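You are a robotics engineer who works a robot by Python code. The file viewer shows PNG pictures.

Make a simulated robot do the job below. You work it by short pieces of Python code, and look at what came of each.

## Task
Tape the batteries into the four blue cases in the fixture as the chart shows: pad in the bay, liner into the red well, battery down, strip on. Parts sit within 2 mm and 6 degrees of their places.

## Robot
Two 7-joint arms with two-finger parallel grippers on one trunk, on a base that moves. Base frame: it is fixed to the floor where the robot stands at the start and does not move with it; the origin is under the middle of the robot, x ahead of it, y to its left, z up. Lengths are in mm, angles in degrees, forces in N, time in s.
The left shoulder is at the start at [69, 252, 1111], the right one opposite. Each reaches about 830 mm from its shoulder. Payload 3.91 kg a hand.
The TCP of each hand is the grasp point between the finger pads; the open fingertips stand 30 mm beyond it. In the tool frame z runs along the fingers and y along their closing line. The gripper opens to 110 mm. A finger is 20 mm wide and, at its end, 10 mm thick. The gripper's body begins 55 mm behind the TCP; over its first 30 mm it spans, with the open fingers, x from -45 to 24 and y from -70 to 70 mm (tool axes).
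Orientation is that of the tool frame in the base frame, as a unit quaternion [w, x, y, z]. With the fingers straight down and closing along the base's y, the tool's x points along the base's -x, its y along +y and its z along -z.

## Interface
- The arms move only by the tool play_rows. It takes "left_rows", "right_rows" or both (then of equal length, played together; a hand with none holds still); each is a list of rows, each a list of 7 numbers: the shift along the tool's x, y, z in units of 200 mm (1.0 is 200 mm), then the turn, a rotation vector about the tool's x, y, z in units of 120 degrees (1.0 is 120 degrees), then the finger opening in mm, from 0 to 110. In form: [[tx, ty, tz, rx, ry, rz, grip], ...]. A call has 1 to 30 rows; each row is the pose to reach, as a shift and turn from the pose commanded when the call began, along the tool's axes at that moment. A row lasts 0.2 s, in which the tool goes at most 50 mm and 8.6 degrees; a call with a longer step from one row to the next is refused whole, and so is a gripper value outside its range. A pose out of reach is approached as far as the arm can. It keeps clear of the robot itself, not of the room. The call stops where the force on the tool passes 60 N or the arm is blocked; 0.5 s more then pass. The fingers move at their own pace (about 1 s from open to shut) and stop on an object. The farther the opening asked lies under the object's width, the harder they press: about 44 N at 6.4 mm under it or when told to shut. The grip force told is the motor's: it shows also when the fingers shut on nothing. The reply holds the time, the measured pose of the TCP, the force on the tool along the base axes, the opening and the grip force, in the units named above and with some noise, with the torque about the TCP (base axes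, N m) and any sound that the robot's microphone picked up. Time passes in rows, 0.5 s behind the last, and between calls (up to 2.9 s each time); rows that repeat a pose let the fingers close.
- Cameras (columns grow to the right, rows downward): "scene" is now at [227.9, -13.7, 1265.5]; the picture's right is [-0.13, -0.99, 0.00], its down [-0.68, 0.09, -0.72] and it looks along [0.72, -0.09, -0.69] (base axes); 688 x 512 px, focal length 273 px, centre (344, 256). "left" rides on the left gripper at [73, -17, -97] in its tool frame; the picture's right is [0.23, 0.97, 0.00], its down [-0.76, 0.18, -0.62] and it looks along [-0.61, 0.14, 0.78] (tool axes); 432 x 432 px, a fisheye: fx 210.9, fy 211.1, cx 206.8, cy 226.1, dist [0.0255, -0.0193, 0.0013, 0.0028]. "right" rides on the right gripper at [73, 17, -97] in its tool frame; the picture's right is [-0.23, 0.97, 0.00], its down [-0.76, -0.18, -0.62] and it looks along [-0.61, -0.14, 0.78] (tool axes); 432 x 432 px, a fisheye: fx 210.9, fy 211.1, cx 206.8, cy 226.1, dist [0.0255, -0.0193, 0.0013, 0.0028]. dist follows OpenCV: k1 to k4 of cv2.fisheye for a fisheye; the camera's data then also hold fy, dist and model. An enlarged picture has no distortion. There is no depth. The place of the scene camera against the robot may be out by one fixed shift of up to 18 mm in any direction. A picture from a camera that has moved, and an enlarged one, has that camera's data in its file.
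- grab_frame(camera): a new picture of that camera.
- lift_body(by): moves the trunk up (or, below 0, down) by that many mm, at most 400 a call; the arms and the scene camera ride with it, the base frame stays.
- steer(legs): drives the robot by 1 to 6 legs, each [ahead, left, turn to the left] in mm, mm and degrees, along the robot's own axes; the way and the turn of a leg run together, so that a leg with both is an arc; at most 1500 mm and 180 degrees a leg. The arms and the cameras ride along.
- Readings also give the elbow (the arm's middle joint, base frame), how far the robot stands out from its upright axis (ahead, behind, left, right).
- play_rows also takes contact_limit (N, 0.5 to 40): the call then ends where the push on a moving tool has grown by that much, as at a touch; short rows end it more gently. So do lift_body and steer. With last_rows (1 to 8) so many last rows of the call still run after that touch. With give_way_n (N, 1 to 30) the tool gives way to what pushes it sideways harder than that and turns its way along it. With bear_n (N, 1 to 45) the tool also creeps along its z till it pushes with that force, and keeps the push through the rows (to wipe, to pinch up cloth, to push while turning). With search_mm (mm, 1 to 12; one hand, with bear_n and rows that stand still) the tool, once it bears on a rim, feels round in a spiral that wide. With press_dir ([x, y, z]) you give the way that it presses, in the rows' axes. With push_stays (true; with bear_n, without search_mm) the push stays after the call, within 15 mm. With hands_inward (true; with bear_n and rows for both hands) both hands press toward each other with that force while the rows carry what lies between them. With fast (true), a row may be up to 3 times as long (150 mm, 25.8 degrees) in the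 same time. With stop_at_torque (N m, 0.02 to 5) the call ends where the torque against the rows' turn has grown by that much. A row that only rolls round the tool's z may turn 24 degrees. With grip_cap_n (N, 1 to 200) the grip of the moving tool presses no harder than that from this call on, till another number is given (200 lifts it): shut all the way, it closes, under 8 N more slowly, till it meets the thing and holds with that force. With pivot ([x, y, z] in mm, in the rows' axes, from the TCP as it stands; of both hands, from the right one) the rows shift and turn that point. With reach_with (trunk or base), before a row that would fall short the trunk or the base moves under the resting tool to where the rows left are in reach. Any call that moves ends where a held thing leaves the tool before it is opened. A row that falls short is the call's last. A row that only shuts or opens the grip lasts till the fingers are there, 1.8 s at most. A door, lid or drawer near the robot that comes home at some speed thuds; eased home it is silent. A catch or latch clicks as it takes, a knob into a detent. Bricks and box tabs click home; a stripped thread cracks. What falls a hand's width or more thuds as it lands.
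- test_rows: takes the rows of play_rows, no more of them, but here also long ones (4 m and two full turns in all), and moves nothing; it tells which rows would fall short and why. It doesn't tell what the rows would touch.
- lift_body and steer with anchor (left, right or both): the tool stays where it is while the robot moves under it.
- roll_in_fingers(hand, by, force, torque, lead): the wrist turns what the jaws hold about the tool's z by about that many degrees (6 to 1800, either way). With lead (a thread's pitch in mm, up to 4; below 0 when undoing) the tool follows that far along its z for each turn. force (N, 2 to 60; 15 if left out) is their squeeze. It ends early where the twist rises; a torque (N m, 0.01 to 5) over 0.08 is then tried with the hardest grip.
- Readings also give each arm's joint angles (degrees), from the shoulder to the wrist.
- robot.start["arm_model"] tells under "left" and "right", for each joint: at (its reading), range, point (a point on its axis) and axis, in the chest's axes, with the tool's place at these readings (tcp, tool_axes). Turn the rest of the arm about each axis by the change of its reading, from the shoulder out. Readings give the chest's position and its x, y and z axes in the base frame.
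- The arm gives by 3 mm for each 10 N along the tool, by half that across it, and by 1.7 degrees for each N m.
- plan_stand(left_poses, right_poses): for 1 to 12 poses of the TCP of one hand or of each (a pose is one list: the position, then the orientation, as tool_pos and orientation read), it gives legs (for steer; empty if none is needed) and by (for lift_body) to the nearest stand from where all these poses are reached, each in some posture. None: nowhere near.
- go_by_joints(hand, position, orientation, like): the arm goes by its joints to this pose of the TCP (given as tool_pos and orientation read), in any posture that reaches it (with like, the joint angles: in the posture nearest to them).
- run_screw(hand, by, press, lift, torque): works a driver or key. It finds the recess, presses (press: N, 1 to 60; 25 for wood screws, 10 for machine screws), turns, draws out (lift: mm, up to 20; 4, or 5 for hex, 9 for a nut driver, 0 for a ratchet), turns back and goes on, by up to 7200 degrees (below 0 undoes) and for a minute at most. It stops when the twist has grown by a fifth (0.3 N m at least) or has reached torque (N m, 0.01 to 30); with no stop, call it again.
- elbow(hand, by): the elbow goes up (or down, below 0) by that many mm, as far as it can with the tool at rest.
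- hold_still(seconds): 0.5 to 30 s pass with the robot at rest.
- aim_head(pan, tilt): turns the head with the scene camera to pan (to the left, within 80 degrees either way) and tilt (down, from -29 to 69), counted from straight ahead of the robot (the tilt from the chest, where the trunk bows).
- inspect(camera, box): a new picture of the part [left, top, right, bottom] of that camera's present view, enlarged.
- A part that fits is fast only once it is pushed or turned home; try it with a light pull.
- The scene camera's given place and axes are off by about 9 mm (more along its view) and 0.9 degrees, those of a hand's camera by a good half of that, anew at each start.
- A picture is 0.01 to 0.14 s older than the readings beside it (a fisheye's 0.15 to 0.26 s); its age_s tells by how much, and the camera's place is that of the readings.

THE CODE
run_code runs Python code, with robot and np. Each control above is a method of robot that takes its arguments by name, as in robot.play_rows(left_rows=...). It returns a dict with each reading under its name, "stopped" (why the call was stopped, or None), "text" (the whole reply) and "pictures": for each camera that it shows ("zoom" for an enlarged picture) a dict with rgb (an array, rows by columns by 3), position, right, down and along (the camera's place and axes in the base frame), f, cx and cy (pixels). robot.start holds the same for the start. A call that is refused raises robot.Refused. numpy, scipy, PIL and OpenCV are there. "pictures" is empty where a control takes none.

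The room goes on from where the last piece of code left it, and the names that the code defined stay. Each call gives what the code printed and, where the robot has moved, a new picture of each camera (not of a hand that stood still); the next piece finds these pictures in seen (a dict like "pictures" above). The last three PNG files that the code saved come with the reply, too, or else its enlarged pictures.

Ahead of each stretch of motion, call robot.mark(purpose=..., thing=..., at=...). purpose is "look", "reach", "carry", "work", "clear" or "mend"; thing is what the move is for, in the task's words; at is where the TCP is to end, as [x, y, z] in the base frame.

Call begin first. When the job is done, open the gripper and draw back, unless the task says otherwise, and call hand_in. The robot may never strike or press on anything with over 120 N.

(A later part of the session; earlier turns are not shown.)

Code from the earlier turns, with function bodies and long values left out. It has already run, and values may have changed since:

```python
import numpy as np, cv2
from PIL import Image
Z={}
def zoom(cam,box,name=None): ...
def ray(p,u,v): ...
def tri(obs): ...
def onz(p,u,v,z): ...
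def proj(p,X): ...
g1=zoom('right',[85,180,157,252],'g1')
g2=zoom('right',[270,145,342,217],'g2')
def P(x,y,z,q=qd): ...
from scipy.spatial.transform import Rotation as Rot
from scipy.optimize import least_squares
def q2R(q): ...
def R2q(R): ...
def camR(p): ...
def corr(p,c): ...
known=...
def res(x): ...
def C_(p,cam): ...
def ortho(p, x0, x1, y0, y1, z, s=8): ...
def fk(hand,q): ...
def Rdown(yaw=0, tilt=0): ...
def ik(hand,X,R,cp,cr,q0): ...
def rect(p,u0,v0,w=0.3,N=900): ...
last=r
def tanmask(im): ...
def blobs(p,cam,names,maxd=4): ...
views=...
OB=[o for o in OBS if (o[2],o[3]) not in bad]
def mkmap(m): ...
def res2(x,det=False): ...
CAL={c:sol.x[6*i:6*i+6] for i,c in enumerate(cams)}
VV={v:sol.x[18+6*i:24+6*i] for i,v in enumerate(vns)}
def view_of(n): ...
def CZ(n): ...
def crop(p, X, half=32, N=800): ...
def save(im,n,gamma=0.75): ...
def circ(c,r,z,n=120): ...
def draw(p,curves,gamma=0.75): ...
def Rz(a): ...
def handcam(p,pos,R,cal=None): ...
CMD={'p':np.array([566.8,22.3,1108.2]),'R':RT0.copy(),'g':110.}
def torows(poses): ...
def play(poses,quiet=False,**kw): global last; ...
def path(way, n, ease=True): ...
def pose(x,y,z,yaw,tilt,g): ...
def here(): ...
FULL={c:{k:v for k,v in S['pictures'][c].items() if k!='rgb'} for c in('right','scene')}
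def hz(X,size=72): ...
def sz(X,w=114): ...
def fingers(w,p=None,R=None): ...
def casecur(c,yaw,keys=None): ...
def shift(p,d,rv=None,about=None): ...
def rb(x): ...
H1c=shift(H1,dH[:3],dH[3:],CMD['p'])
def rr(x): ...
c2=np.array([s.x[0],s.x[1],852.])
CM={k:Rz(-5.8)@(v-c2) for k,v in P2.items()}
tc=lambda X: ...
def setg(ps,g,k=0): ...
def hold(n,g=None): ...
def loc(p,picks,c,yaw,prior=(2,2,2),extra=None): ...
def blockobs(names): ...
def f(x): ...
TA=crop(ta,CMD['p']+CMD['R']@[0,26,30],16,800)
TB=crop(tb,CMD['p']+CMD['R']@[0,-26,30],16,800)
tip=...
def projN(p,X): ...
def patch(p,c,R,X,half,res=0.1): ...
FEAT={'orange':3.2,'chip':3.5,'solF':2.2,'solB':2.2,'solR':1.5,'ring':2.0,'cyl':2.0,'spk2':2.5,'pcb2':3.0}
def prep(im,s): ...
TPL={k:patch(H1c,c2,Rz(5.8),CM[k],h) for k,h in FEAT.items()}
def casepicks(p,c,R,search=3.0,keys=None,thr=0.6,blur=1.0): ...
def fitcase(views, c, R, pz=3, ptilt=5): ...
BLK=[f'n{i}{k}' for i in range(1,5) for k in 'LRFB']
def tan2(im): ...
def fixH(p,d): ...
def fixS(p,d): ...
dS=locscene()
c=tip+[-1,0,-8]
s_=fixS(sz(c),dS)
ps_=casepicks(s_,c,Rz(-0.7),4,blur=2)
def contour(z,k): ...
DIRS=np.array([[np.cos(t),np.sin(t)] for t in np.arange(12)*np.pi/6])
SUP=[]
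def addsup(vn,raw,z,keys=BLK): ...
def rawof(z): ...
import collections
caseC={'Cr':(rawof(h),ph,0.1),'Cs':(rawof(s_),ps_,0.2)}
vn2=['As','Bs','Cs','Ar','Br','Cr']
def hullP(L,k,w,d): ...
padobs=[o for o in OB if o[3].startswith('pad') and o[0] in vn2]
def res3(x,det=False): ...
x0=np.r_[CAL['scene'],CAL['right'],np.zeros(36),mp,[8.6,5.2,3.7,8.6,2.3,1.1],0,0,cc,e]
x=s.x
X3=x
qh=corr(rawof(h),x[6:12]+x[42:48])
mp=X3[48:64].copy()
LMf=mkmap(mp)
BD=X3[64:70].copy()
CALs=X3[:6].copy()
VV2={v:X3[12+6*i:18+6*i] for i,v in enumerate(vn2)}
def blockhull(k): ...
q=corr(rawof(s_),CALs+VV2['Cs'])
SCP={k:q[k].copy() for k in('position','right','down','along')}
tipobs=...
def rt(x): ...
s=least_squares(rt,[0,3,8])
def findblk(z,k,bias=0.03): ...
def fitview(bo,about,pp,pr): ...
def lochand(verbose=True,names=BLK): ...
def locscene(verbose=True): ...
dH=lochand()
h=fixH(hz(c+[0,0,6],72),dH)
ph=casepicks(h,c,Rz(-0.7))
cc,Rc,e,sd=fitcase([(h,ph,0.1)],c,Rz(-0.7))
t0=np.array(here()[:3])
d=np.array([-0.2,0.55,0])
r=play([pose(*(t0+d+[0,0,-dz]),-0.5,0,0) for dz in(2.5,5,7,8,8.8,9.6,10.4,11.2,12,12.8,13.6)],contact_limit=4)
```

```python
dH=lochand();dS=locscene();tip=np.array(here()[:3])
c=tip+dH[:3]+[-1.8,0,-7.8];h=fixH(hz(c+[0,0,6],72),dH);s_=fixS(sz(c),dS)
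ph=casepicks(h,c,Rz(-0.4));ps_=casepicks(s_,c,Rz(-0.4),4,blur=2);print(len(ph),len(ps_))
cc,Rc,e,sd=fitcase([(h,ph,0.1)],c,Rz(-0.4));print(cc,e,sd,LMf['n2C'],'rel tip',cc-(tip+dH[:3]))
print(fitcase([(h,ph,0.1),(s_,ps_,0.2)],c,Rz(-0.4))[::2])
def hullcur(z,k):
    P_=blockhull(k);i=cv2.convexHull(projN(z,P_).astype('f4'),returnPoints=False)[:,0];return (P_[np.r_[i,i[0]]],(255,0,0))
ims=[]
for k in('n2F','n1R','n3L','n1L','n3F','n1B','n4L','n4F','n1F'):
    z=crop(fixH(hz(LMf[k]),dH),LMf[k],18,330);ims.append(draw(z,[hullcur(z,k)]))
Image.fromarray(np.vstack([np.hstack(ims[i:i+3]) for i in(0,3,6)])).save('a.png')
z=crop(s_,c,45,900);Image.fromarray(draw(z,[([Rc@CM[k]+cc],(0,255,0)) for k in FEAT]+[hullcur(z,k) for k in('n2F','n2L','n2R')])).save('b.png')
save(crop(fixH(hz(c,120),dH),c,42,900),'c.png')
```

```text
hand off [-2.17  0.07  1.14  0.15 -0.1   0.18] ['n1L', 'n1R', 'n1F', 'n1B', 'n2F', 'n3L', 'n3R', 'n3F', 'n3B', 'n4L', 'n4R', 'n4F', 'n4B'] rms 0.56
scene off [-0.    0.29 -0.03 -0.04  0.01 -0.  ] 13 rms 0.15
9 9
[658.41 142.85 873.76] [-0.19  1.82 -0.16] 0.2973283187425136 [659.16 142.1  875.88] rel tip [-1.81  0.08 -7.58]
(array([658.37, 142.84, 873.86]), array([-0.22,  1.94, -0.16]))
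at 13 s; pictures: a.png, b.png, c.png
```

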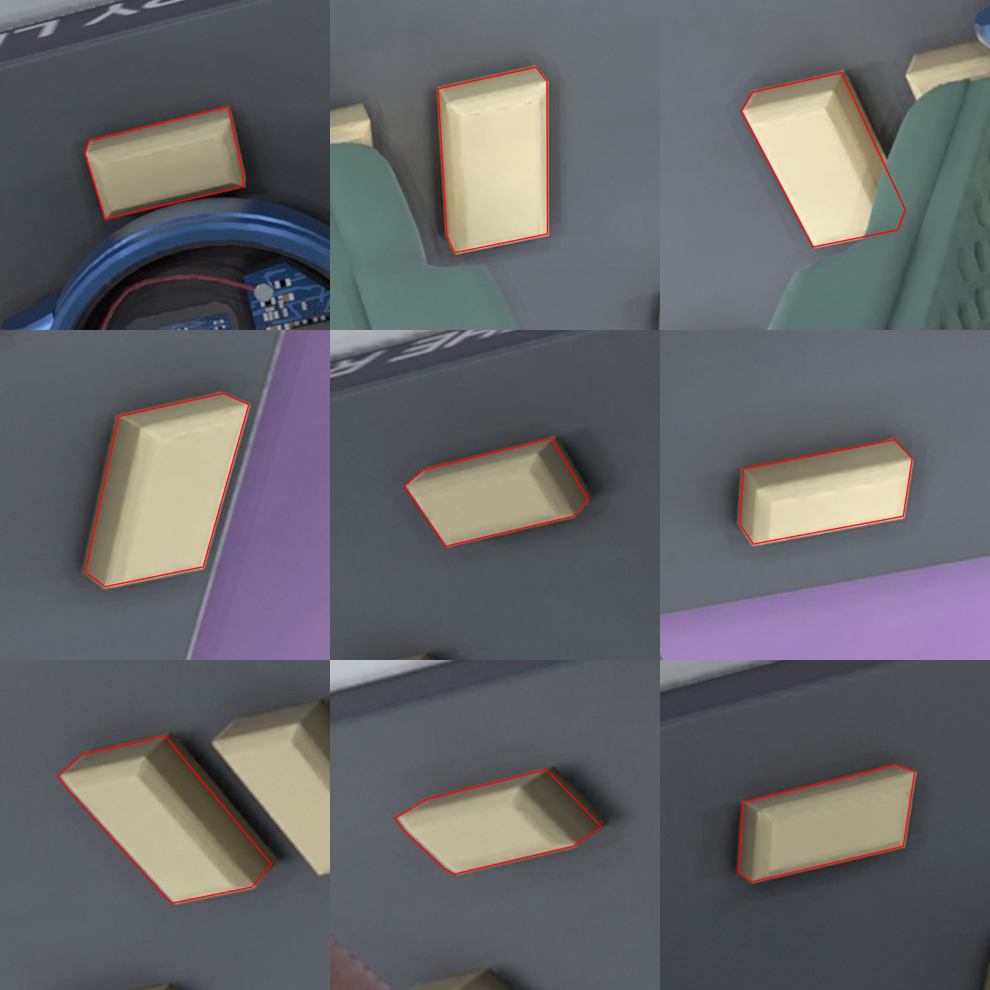

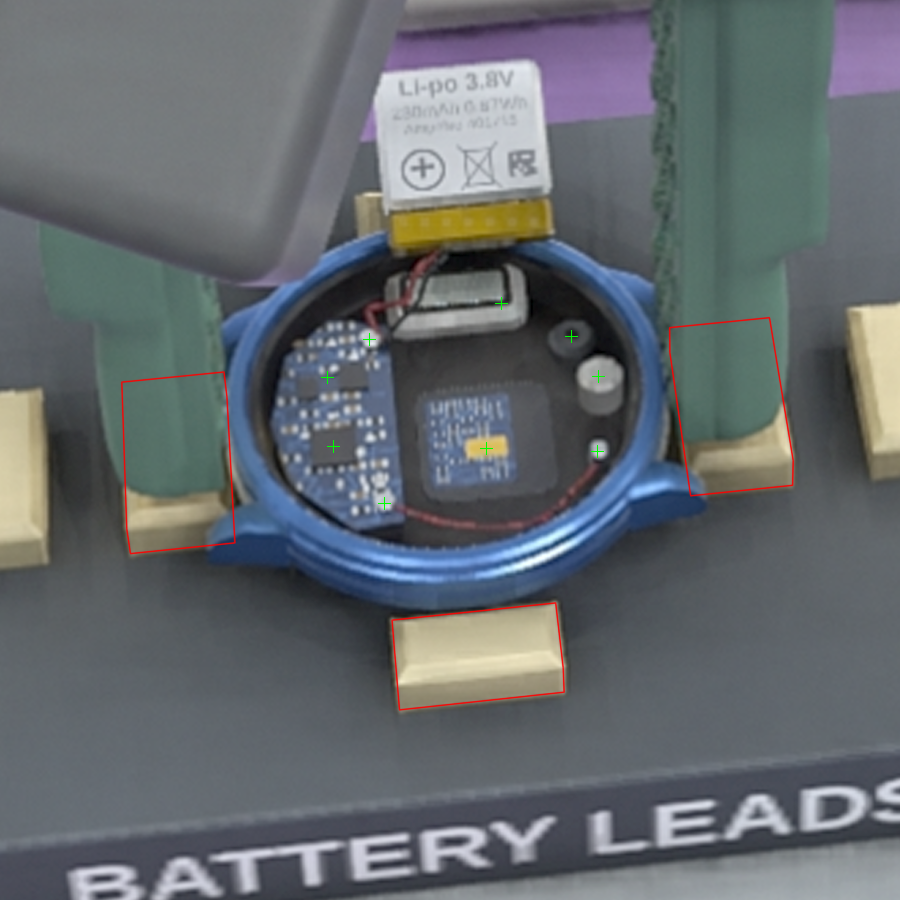

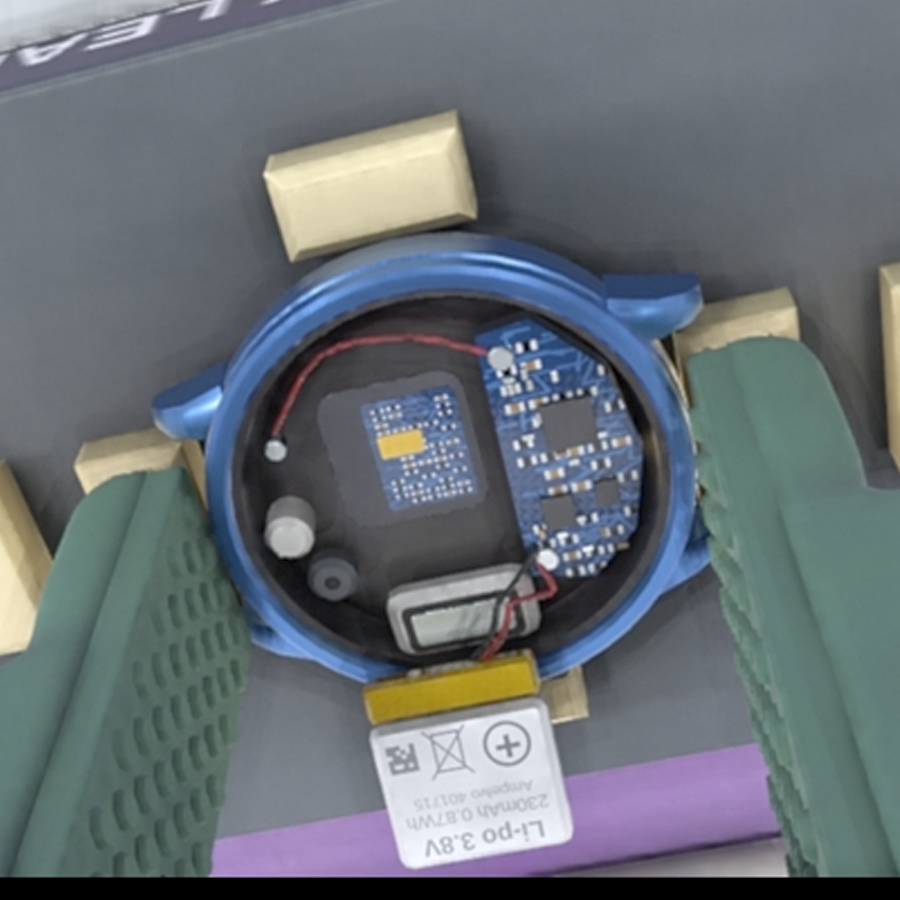

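```python
t0=np.array(here()[:3])
robot.mark(purpose='work',thing='press the case home in its nest',at=list(map(float,CMD['p']-[0,0,1.5])))
p=pose(*(t0+[0.2,-0.3,-1.6]),-0.5,0,0);r=play([p,p,p])
if r['right_mean force'][2]>2:
    robot.mark(purpose='clear',thing='blue case',at=list(map(float,CMD['p']+[0,0,20])))
    p=pose(*(t0+[0.2,-0.3,0]),-0.5,0,51)
    r=play([p,p],quiet=True);print(r['right_gripper_width'])
    robot.mark(purpose='reach',thing='first tape pad, by its tab',at=[516,32.7,900])
    ps=path([here(),[t0[0]-2,t0[1]-1,t0[2]+20,-0.5,0,51],[590,88,912,-0.5,0,51],[518,32.7,882,-0.4,0,51]],12)
    ps=setg(ps,15,4);r=play(ps+[ps[-1]])
    tip=np.array(here()[:3]);X=LMf['pad1']+[-6,0,3]
    h=hz(X,72);H2=crop(h,X,22,900)
    def padcur(c,R):
        a=np.array([[7.35,7.4,0],[7.35,-7.4,0],[-7.35,-7.4,0],[-7.35,7.4,0],[7.35,7.4,0]]);b=np.array([[-7.4,3.6,.35],[-14.05,3.6,5.1],[-14.05,-3.6,5.1],[-7.4,-3.6,.35]])
        return [(a@R.T+c,(255,0,0)),(b@R.T+c,(255,255,0))]
    Image.fromarray(draw(H2,padcur(LMf['pad1'],Rz(-0.4))+fingers(r['right_gripper_width']))).save('a.png')
    s_=sz(X);S2=crop(s_,X,30,900)
    Image.fromarray(draw(S2,padcur(LMf['pad1'],Rz(-0.4))+fingers(r['right_gripper_width']))).save('b.png')
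    dS=locscene();c=np.array([659,142.3,873.5]);s_=fixS(sz(c),dS);ps_=casepicks(s_,c,Rz(-0.4),4,blur=2)
    cc,Rc,e,sd=fitcase([(s_,ps_,0.2)],c,Rz(-0.4),pz=0.2);print(cc,e,sd)
    save(crop(s_,c,45,900),'c.png')
```

```text
t 14.0 stop None cmd [662.6 142.4 908.6] read [663.4, 142.2, 910.3] dR [ 0.11 -0.12  0.16] F [0.9, 0.9, 3.7] T [0.02, -0.03, 0.0] w 43.4 gf 8.9 q [118.7, 16.4, -91.9, 91.9, -90.2, 87.9, -104.2] [('left_mean force', [0.6, 0.38, 0.2]), ('right_mean force', [0.88, 0.2, 2.74])]
51.4
t 17.9 stop None cmd [518.   32.7 912. ] read [517.2, 30.6, 913.4] dR [ 0.11 -0.23 -0.29] F [-1.4, -0.2, 0.5] T [0.02, 0.02, -0.02] w 18.2 gf 0.1 q [119.1, 40.5, -91.9, 133.4, -91.4, 88.6, -86.5] []
scene off [ 0.02  0.32 -1.2  -0.   -0.02 -0.04] 13 rms 0.39
[658.08 142.36 873.51] [-0.67  2.39 -0.47] 0.3222483702541743
at 18 s; pictures: scene, right, a.png, b.png, c.png
```

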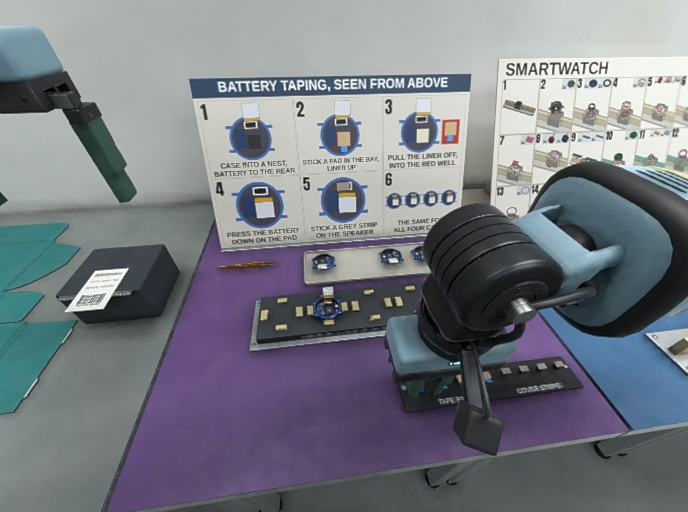

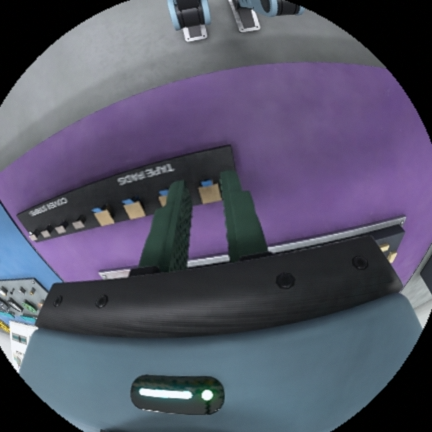

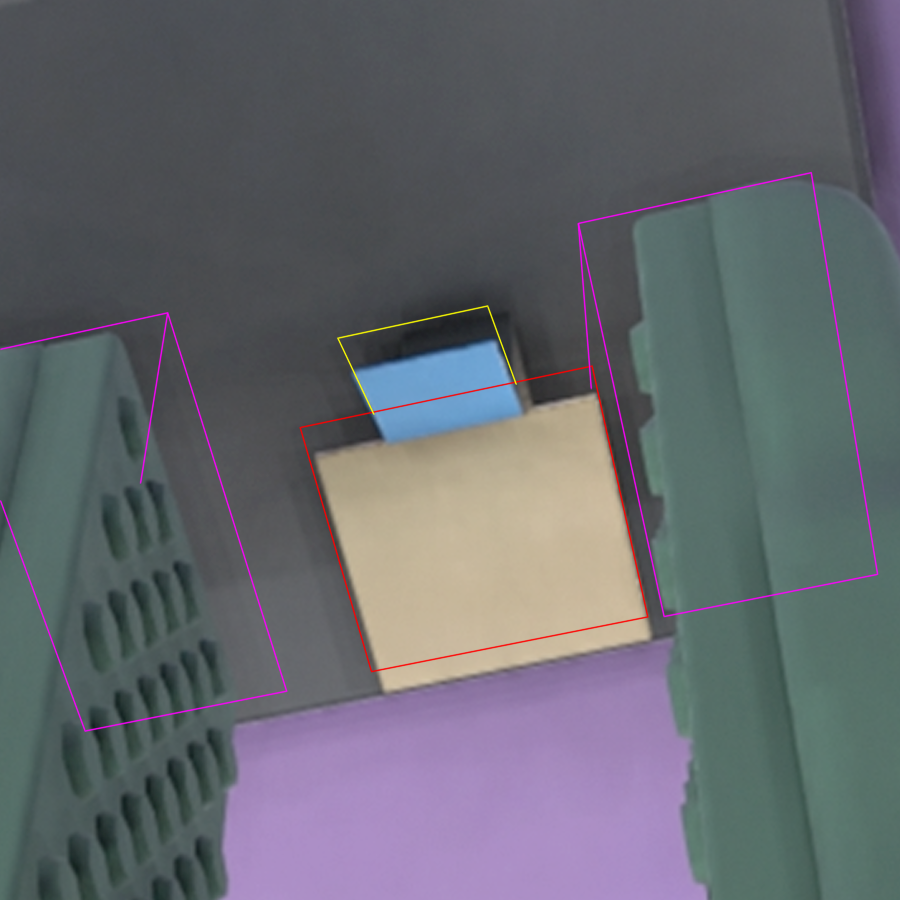

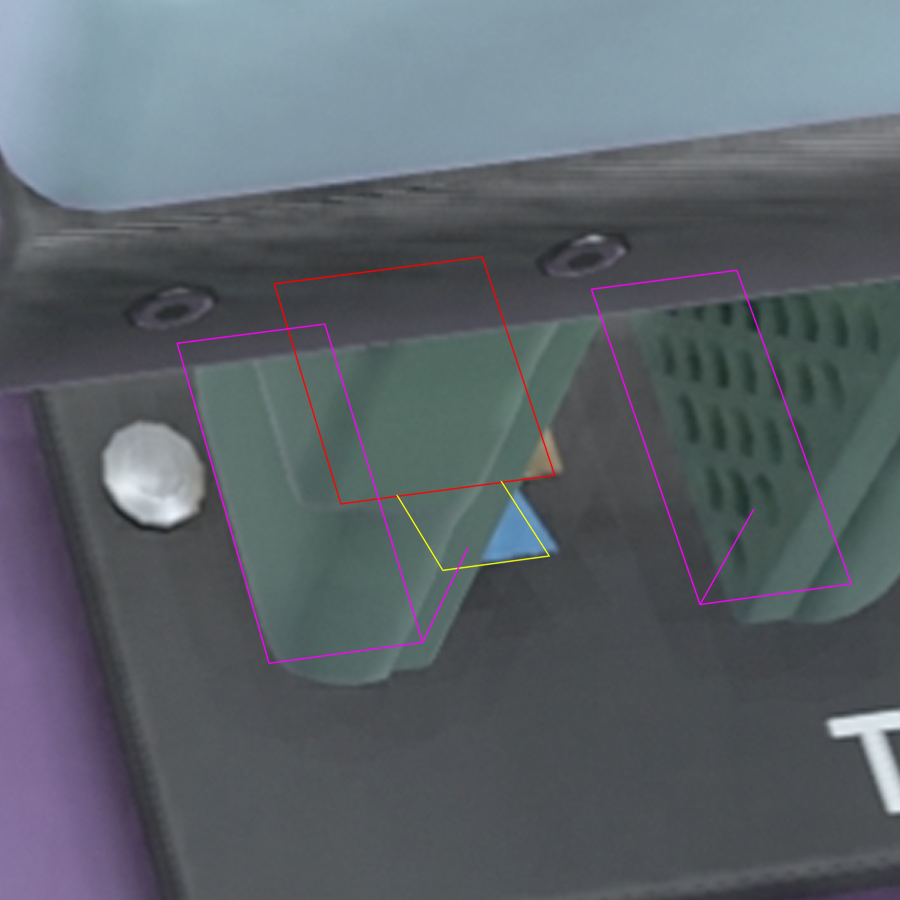

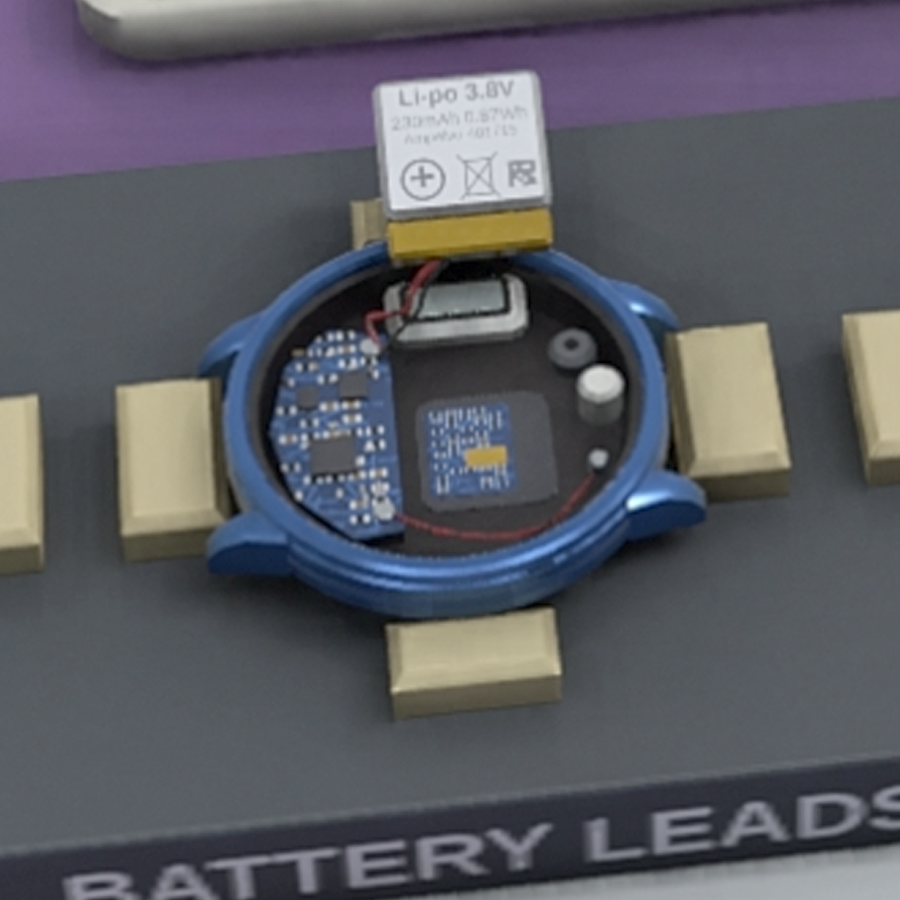

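```python
from scipy.ndimage import map_coordinates
def chan(p,kind):
    key='_'+kind
    if key not in p:
        f=cv2.GaussianBlur(p['rgb'].astype('f4'),(0,0),0.8)
        p[key]={'tan':np.clip(f[...,0]-f[...,2],-5,200)*(f[...,1]>f[...,2]-3),'blue':np.clip(f[...,2]-f[...,0],15,200),'lum':f.mean(2),'red':f[...,0],'dark':-f.mean(2)}[kind]
    return p[key]
def edgepts(p,A,B,inside,kind,search,n=9,thr=2.0):
    a,b,c=projN(p,np.array([A,B,inside]));sp=p['f']/((A-p['position'])@p['along'])
    t=(b-a)/np.linalg.norm(b-a);nr=np.array([-t[1],t[0]]);nr*=np.sign((a-c)@nr)
    s=np.arange(-search*sp,search*sp+.01,0.25);im=chan(p,kind);out=[]
    for u in np.linspace(.15,.85,n):
        m=a+(b-a)*u
        if not(3<m[0]<im.shape[1]-4 and 3<m[1]<im.shape[0]-4): continue
        pr=np.mean([map_coordinates(im,((m+k*t)+s[:,None]*nr)[:,::-1].T,order=1,mode='nearest') for k in(-1.5,0,1.5)],0)
        g=-np.gradient(pr)*4;i=g.argmax()
        if g[i]>thr and 1<i<len(s)-2:
            lo,hi=max(i-8,0),min(i+9,len(s));w=np.clip(g[lo:hi]-0.5*g[i],0,None);out.append(m+nr*(s[lo:hi]@w)/w.sum())
    return out,sp
def fitedges(items,c,R,prior=(3,3,3,3,3,5),passes=((3.0,0),(1.0,0),(0.45,1)),verbose=False):
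    # items: (picture, [(A,B,inside,kind1,kind2)]) in the object's frame; fits the object's pose
    x=np.zeros(6);prior=np.array(prior,float)
    for search,ki in passes:
        Rr=Rot.from_rotvec(np.radians(x[3:])).as_matrix()@R;ob=[]
        for p,E in items:
            for e in E:
                A,B,I=[Rr@np.array(v,float)+c+x[:3] for v in e[:3]]
                pts_,sp=edgepts(p,A,B,I,e[3+ki],search)
                if pts_: ob.append((p,np.array(e[:2],float),np.array(pts_),sp))
        def f(y):
            Ry=Rot.from_rotvec(np.radians(y[3:])).as_matrix()@R;r=[]
            for p,AB,pts_,sp in ob:
                a,b=projN(p,AB@Ry.T+c+y[:3]);t=(b-a)/np.linalg.norm(b-a);r+=list((pts_-a)@[-t[1],t[0]]/sp/0.1)
            return np.r_[r,y/prior]
        s=least_squares(f,x,loss='cauchy',f_scale=max(1.,search*3));x=s.x
    Rr=Rot.from_rotvec(np.radians(x[3:])).as_matrix()@R
    return c+x[:3],Rr,Rot.from_matrix(Rr).as_euler('xyz',degrees=True),(len(s.fun)-6,round(float(np.median(np.abs(s.fun[:-6]))*.1),3))
PH=7.33
def padE(o=np.zeros(3),tab=True,which='BLRFlrt'):
    O=lambda *v:np.array(v)+o
    E={'B':(O(PH,PH,0),O(PH,-PH,0),O(0,0,0),'tan','red'),'L':(O(PH,PH,0),O(-PH,PH,0),O(0,0,0),'tan','red'),'R':(O(PH,-PH,0),O(-PH,-PH,0),O(0,0,0),'tan','red'),
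       'F':(O(-PH,PH,0),O(-PH,-PH,0),O(0,0,0),'tan','red'),
       'l':(O(-7.4,3.55,.35),O(-14,3.55,5.05),O(-10.7,0,2.7),'blue','lum'),'r':(O(-7.4,-3.55,.35),O(-14,-3.55,5.05),O(-10.7,0,2.7),'blue','lum'),'t':(O(-14,3.55,5.05),O(-14,-3.55,5.05),O(-10.7,0,2.7),'blue','lum')}
    return [E[k] for k in which]
hs=[hz(LMf[f'pad{i}']+[-4,0,2],72) for i in(1,2,3,4)]
Rp=Rz(-0.4)
for i in(0,2,3): print(i+1,fitedges([(hs[i],padE())],LMf[f'pad{i+1}'],Rp,prior=(3,3,3,.5,.5,3)),LMf[f'pad{i+1}'])
o=[Rp.T@(LMf[f'pad{i}']-LMf['pad1']) for i in(1,2,3,4)]
pc,pR_,pe,info=fitedges([(hs[i],padE(o[i])) for i in(0,2,3)],LMf['pad1'],Rp,prior=(3,3,3,.3,.3,.5));print(pc,pe,info)
H2=crop(hs[0],pc+[-5,0,2],20,900);Image.fromarray(draw(H2,padcur(pc,pR_)+fingers(15))).save('a.png')
H3=crop(hs[3],LMf['pad4']+[-5,0,0],20,900);save(H3,'b.png',0.6)
```

```text
1 (array([532.17,  32.47, 865.29]), array([[ 1.  ,  0.  ,  0.01],
       [-0.  ,  1.  ,  0.  ],
       [-0.01, -0.  ,  1.  ]]), array([-0.08,  0.29, -0.2 ]), (63, 0.013)) [529.16  32.67 867.93]
3 (array([531.38, -30.96, 866.44]), array([[ 1.  ,  0.  ,  0.01],
       [-0.  ,  1.  ,  0.01],
       [-0.01, -0.01,  1.  ]]), array([-0.36,  0.75, -0.24]), (63, 0.022)) [528.67 -31.1  867.93]
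4 (array([531.21, -62.74, 866.52]), array([[ 1.  ,  0.01,  0.02],
       [-0.01,  1.  ,  0.01],
       [-0.02, -0.01,  1.  ]]), array([-0.7 ,  0.88, -0.38]), (63, 0.028)) [528.43 -62.97 867.93]
[531.97  32.51 865.64] [-0.26  0.58 -0.25] (189, 0.032)
at 18 s; pictures: a.png, b.png
```

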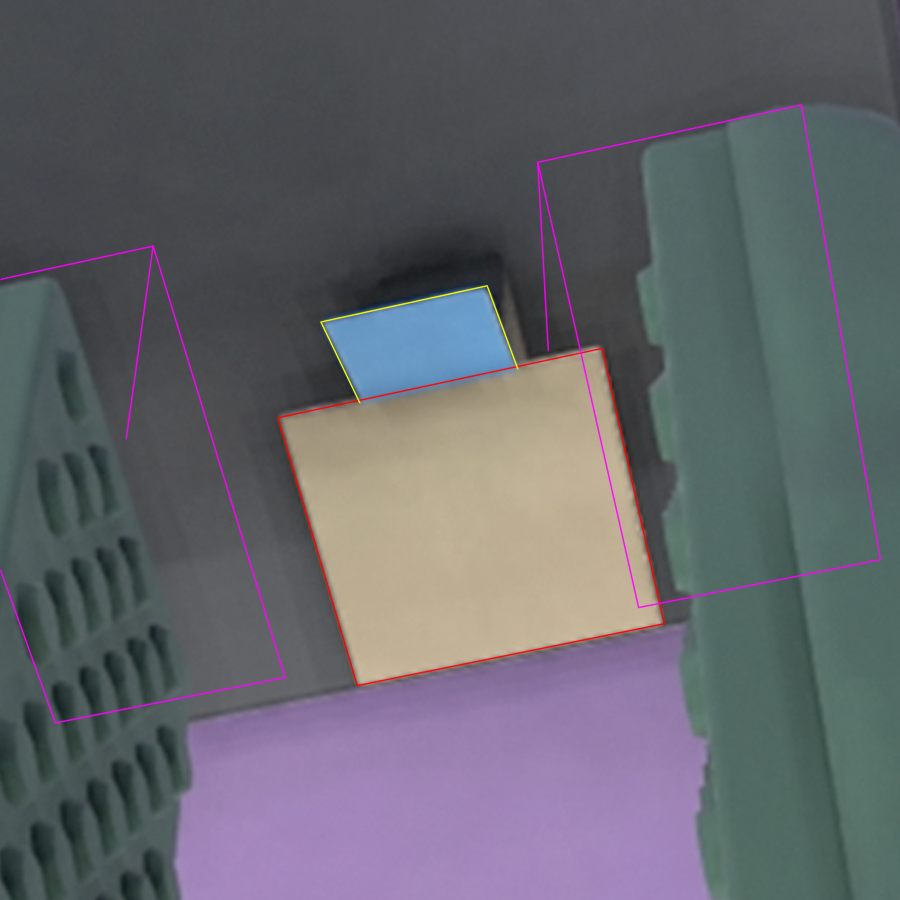

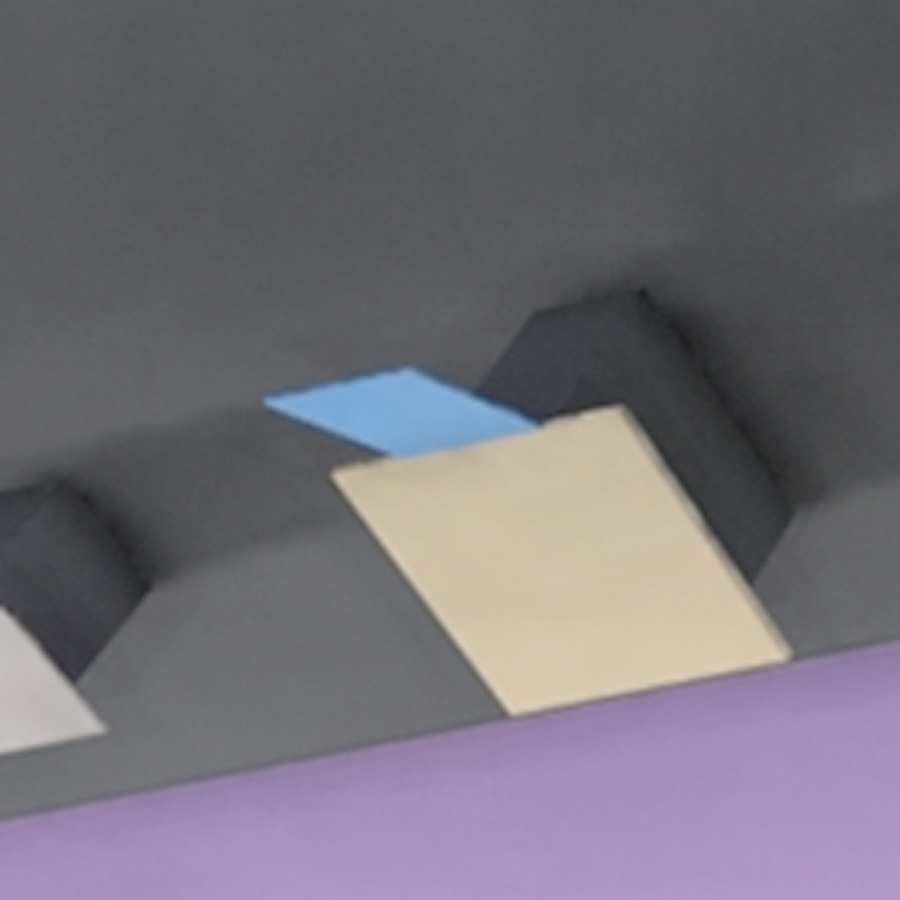

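```python
ps=setg(path([here(),[519.3,32.55,868.5,-0.3,0,13]],4),13)
r=play(ps+[ps[-1]]*2)
def seepad(c0,R0,which='BLRFlrt',w=None,prior=(2,2,2,1,1,3),name='a.png',passes=((2.0,0),(0.9,0),(0.45,1))):
    h=hz(c0+[-4,0,2],72);pc,pR_,pe,info=fitedges([(h,padE(which=which))],c0,R0,prior=prior,passes=passes)
    tip=np.array(here()[:3]);tt=pc+pR_@[-14,0,5.05]
    print('pad',pc,pe,info,'tab tip - fingertips',tt-tip)
    Image.fromarray(draw(crop(h,pc+[-5,0,2],20,900),padcur(pc,pR_)+fingers(last['right_gripper_width']))).save(name)
    return pc,pR_,h
pc,pR_,h=seepad(pc,pR_,'BFlrt',prior=(1.5,1,0.7,.3,.3,1))
h4=[hz(pc+pR_@o[i]+[-4,0,2],72) for i in(2,3)]
print(fitedges([(h,padE(which='BFlrt')),(h4[0],padE(o[2])),(h4[1],padE(o[3]))],pc,pR_,prior=(3,3,3,.3,.3,.5))[::2])
```

```text
t 19.8 stop None cmd [519.3   32.55 898.5 ] read [519.0, 32.7, 897.5] dR [-0.   -0.11 -0.27] F [0.2, 0.8, 0.5] T [-0.02, -0.02, -0.01] w 14.4 gf 0.2 q [117.5, 40.4, -93.1, 132.8, -93.7, 87.8, -86.9] [('left_mean force', [-0.01, 0.27, -0.06]), ('right_mean force', [0.1, 0.14, -0.32])]
pad [531.72  32.29 866.  ] [-0.18  0.27 -0.1 ] (43, 0.014) tab tip - fingertips [-1.55 -0.22  2.62]
(array([531.56,  32.31, 866.24]), array([-0.18,  0.39, -0.18]))
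at 20 s; pictures: scene, right, a.png
```

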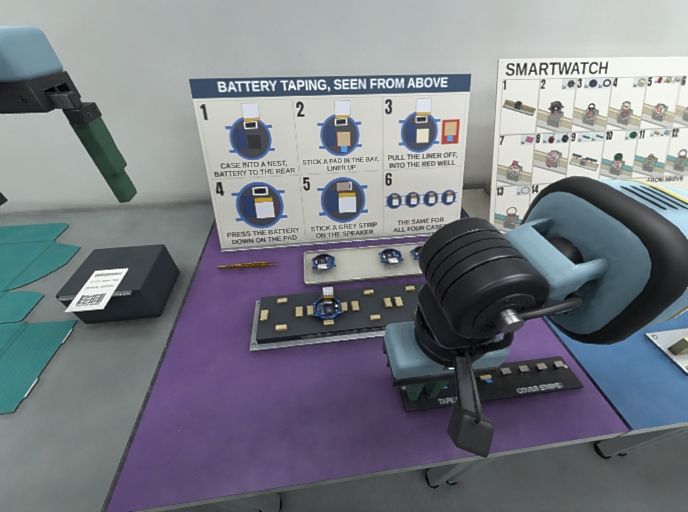

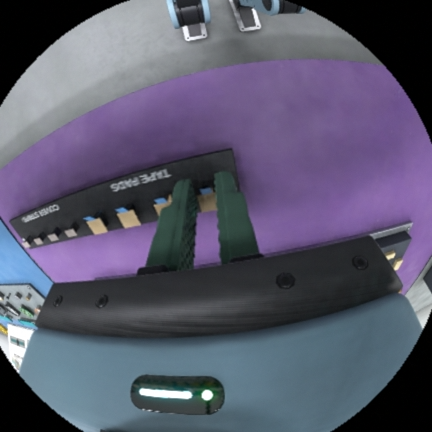

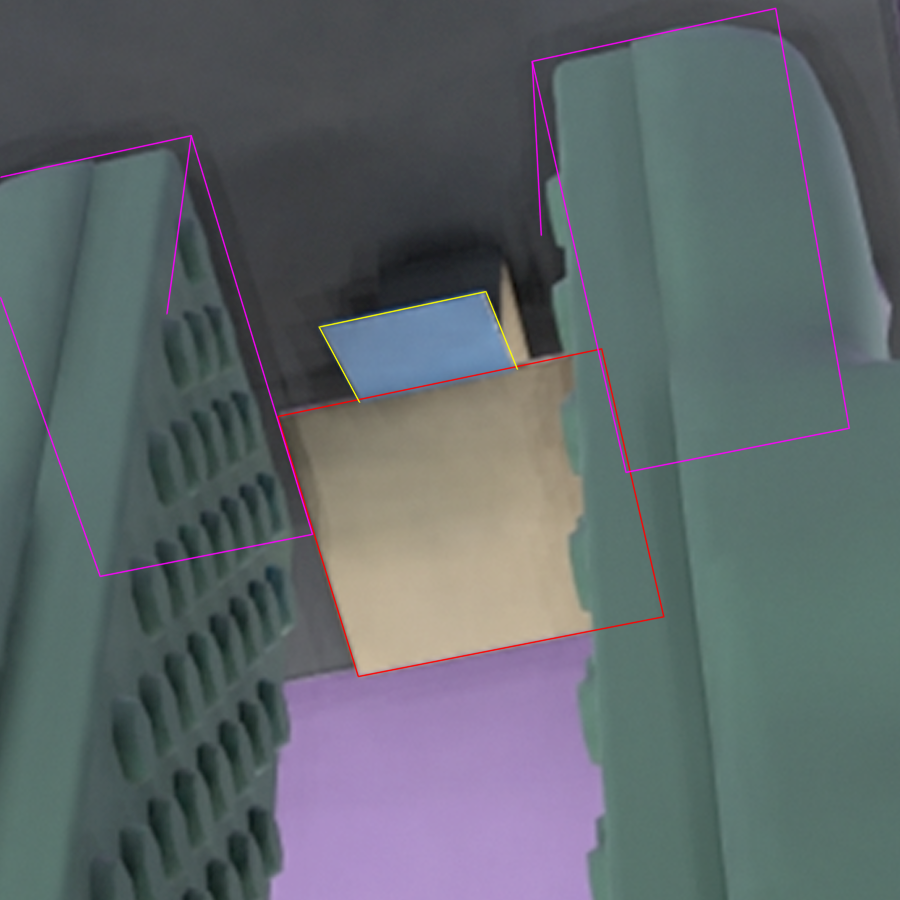

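```python
p=pose(519.3,32.35,868.9,-0.3,0,0)
r=play([p,p],grip_cap_n=10)
robot.mark(purpose='carry',thing='tape pad into the bay of the second case',at=[643,138,913])
if 5<r['right_gripper_width']<8.5:
    r=play([pose(519.3,32.35,868.9+dz,-0.3,0,0) for dz in(0.3,0.6,1.0,1.6,2.5,4,4)],contact_limit=1.5)
    tip=np.array(here()[:3])
    pc,pR_,h=seepad(pc+[0,0,tip[2]-868.9],pR_,'BFt',prior=(1.5,0.3,0.7,.3,5,1))
    save(crop(sz(pc),pc,30,900),'b.png')
```

```text
t 21.2 stop None cmd [519.3   32.35 898.9 ] read [519.1, 32.1, 899.9] dR [-0.   -0.11 -0.27] F [0.0, 0.1, -0.3] T [0.02, -0.04, 0.01] w 6.5 gf 10.5 q [117.6, 40.4, -93.0, 132.9, -93.6, 87.9, -86.9] []
t 22.8 stop None cmd [519.3   32.35 902.9 ] read [518.8, 32.6, 902.9] dR [-0.   -0.11 -0.27] F [-0.9, 0.0, 1.0] T [-0.03, 0.03, 0.0] w 6.5 gf 10.4 q [117.9, 40.4, -92.6, 132.9, -93.0, 88.1, -86.9] []
pad [531.41  32.29 869.94] [-0.18  2.26 -0.38] (11, 0.014) tab tip - fingertips [-1.68  0.05  2.64]
at 23 s; pictures: scene, right, a.png, b.png
```

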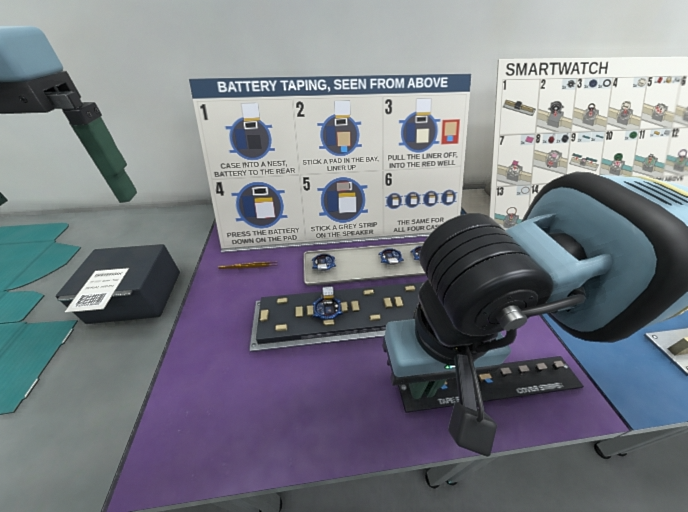

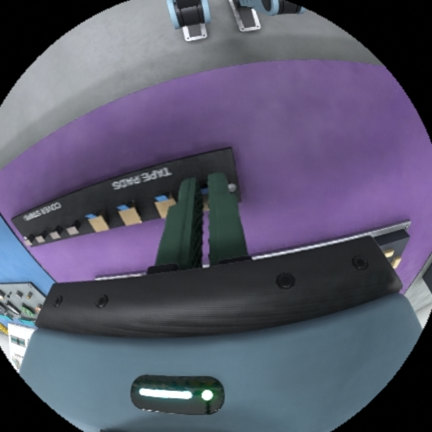

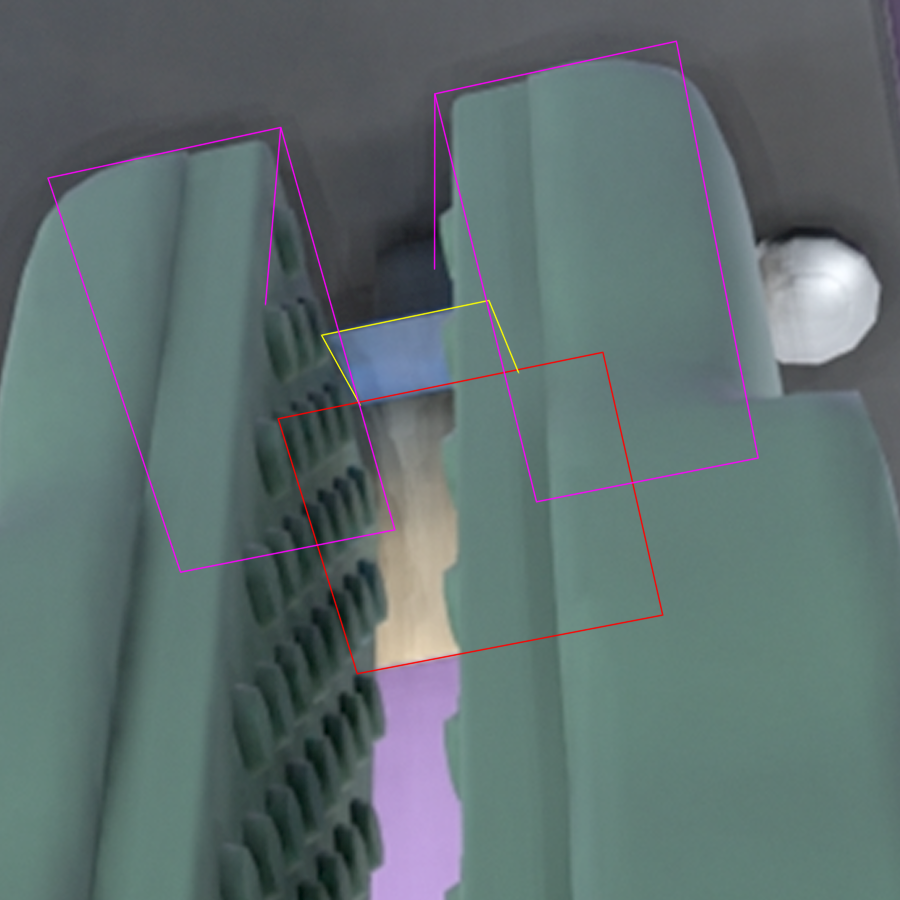

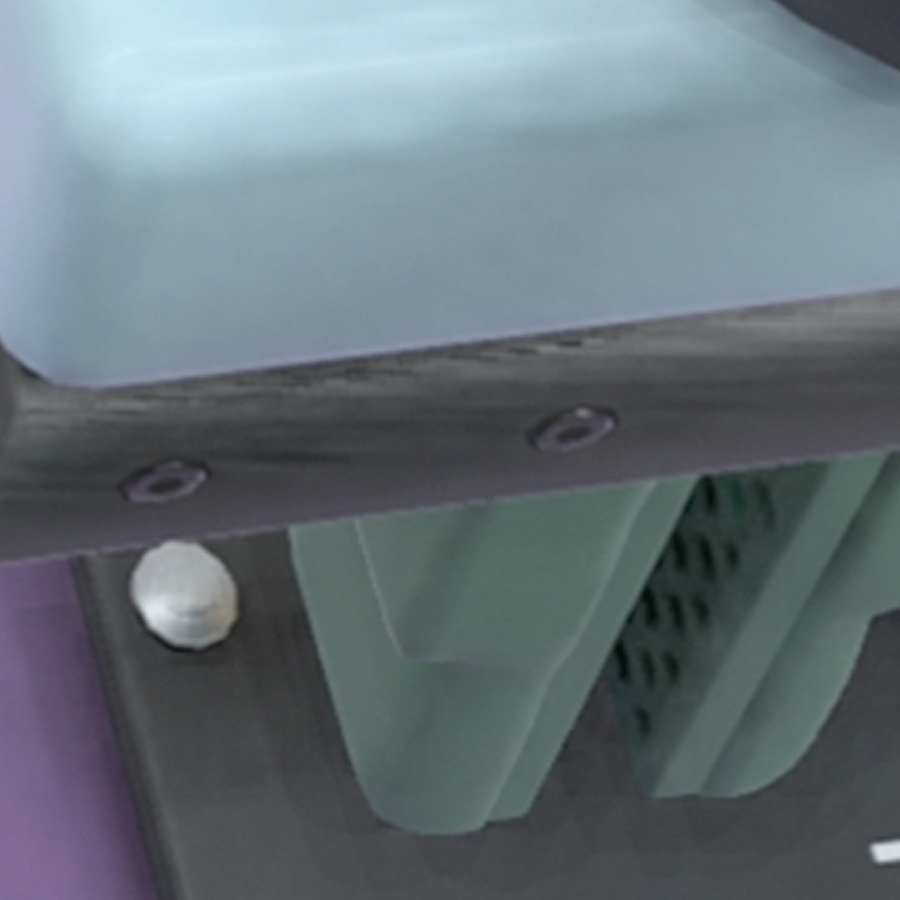

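```python
PIH=(pc-tip,pR_)   # pad in hand
ps=path([here(),[528,40,895,-0.3,0,0],[620,120,905,-0.3,0,0],[644.5,138.5,890,-0.3,0,0]],10)
r=play(ps+[ps[-1]]*2)
def seecase(c0,R0,dH,keys=None,thr=0.85,pz=0.5,ptilt=0.7):
    h=fixH(hz(c0+[0,0,6],80),dH);ph=casepicks(h,c0,R0,2.5,keys=keys,thr=thr)
    cc,Rc,e,sd=fitcase([(h,ph,0.1)],c0,R0,pz=pz,ptilt=ptilt);print('case',cc,e,round(sd,2),{k:v[1] for k,v in ph.items()})
    return cc,Rc,h
CT=Rot.from_euler('xyz',[-0.3,2.0,0],degrees=True).as_matrix()
dH=lochand();tip=np.array(here()[:3])
cc,Rc,h=seecase(np.array([658.4,142.4,873.5]),Rz(-0.4)@CT,dH)
pc,pR_,_=seepad(tip+PIH[0],PIH[1],'BFt',prior=(1.5,0.3,0.5,.3,5,1))
pw=pc+dH[:3];print('pad in case frame',Rz(0.4)@(pw-cc))
Image.fromarray(draw(crop(h,cc+[0,0,7],30,900),[([Rc@CM[k]+cc],(0,255,0)) for k in FEAT]+padcur(pw,pR_))).save('b.png')
save(crop(sz(cc),cc+[-5,0,10],35,900),'c.png')
```

```text
t 25.3 stop None cmd [644.5 138.5 920. ] read [643.8, 139.5, 920.2] dR [-0.   -0.11 -0.27] F [-0.1, -0.2, -0.8] T [0.0, -0.02, 0.01] w 6.5 gf 11.0 q [119.4, 18.0, -90.7, 97.0, -89.8, 89.4, -100.4] [('left_mean force', [-0.64, 0.05, 0.43]), ('right_mean force', [0.08, 0.17, 0.19])]
hand off [-3.54  0.07  1.05  0.14 -0.17 -0.28] ['n1L', 'n1R', 'n1F', 'n1B', 'n2L', 'n2F', 'n3L', 'n3R', 'n3F', 'n3B', 'n4L', 'n4R', 'n4F', 'n4B'] rms 0.36
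numpy/_core/_methods.py:222: RuntimeWarning: Degrees of freedom <= 0 for slice
  ret = _var(a, axis=axis, dtype=dtype, out=out, ddof=ddof,
numpy/_core/_methods.py:180: RuntimeWarning: invalid value encountered in divide
  arrmean = um.true_divide(arrmean, div, out=arrmean,
numpy/_core/_methods.py:214: RuntimeWarning: invalid value encountered in scalar divide
  ret = ret.dtype.type(ret / rcount)
case [658.4 142.4 873.5] [-0.3  2.  -0.4] nan {}
pad [656.67 138.44 886.98] [-0.16  1.72 -0.68] (13, 0.012) tab tip - fingertips [-1.67  0.12  2.45]
pad in case frame [-5.25 -3.92 14.53]
at 25 s; pictures: scene, right, a.png, b.png, c.png
```

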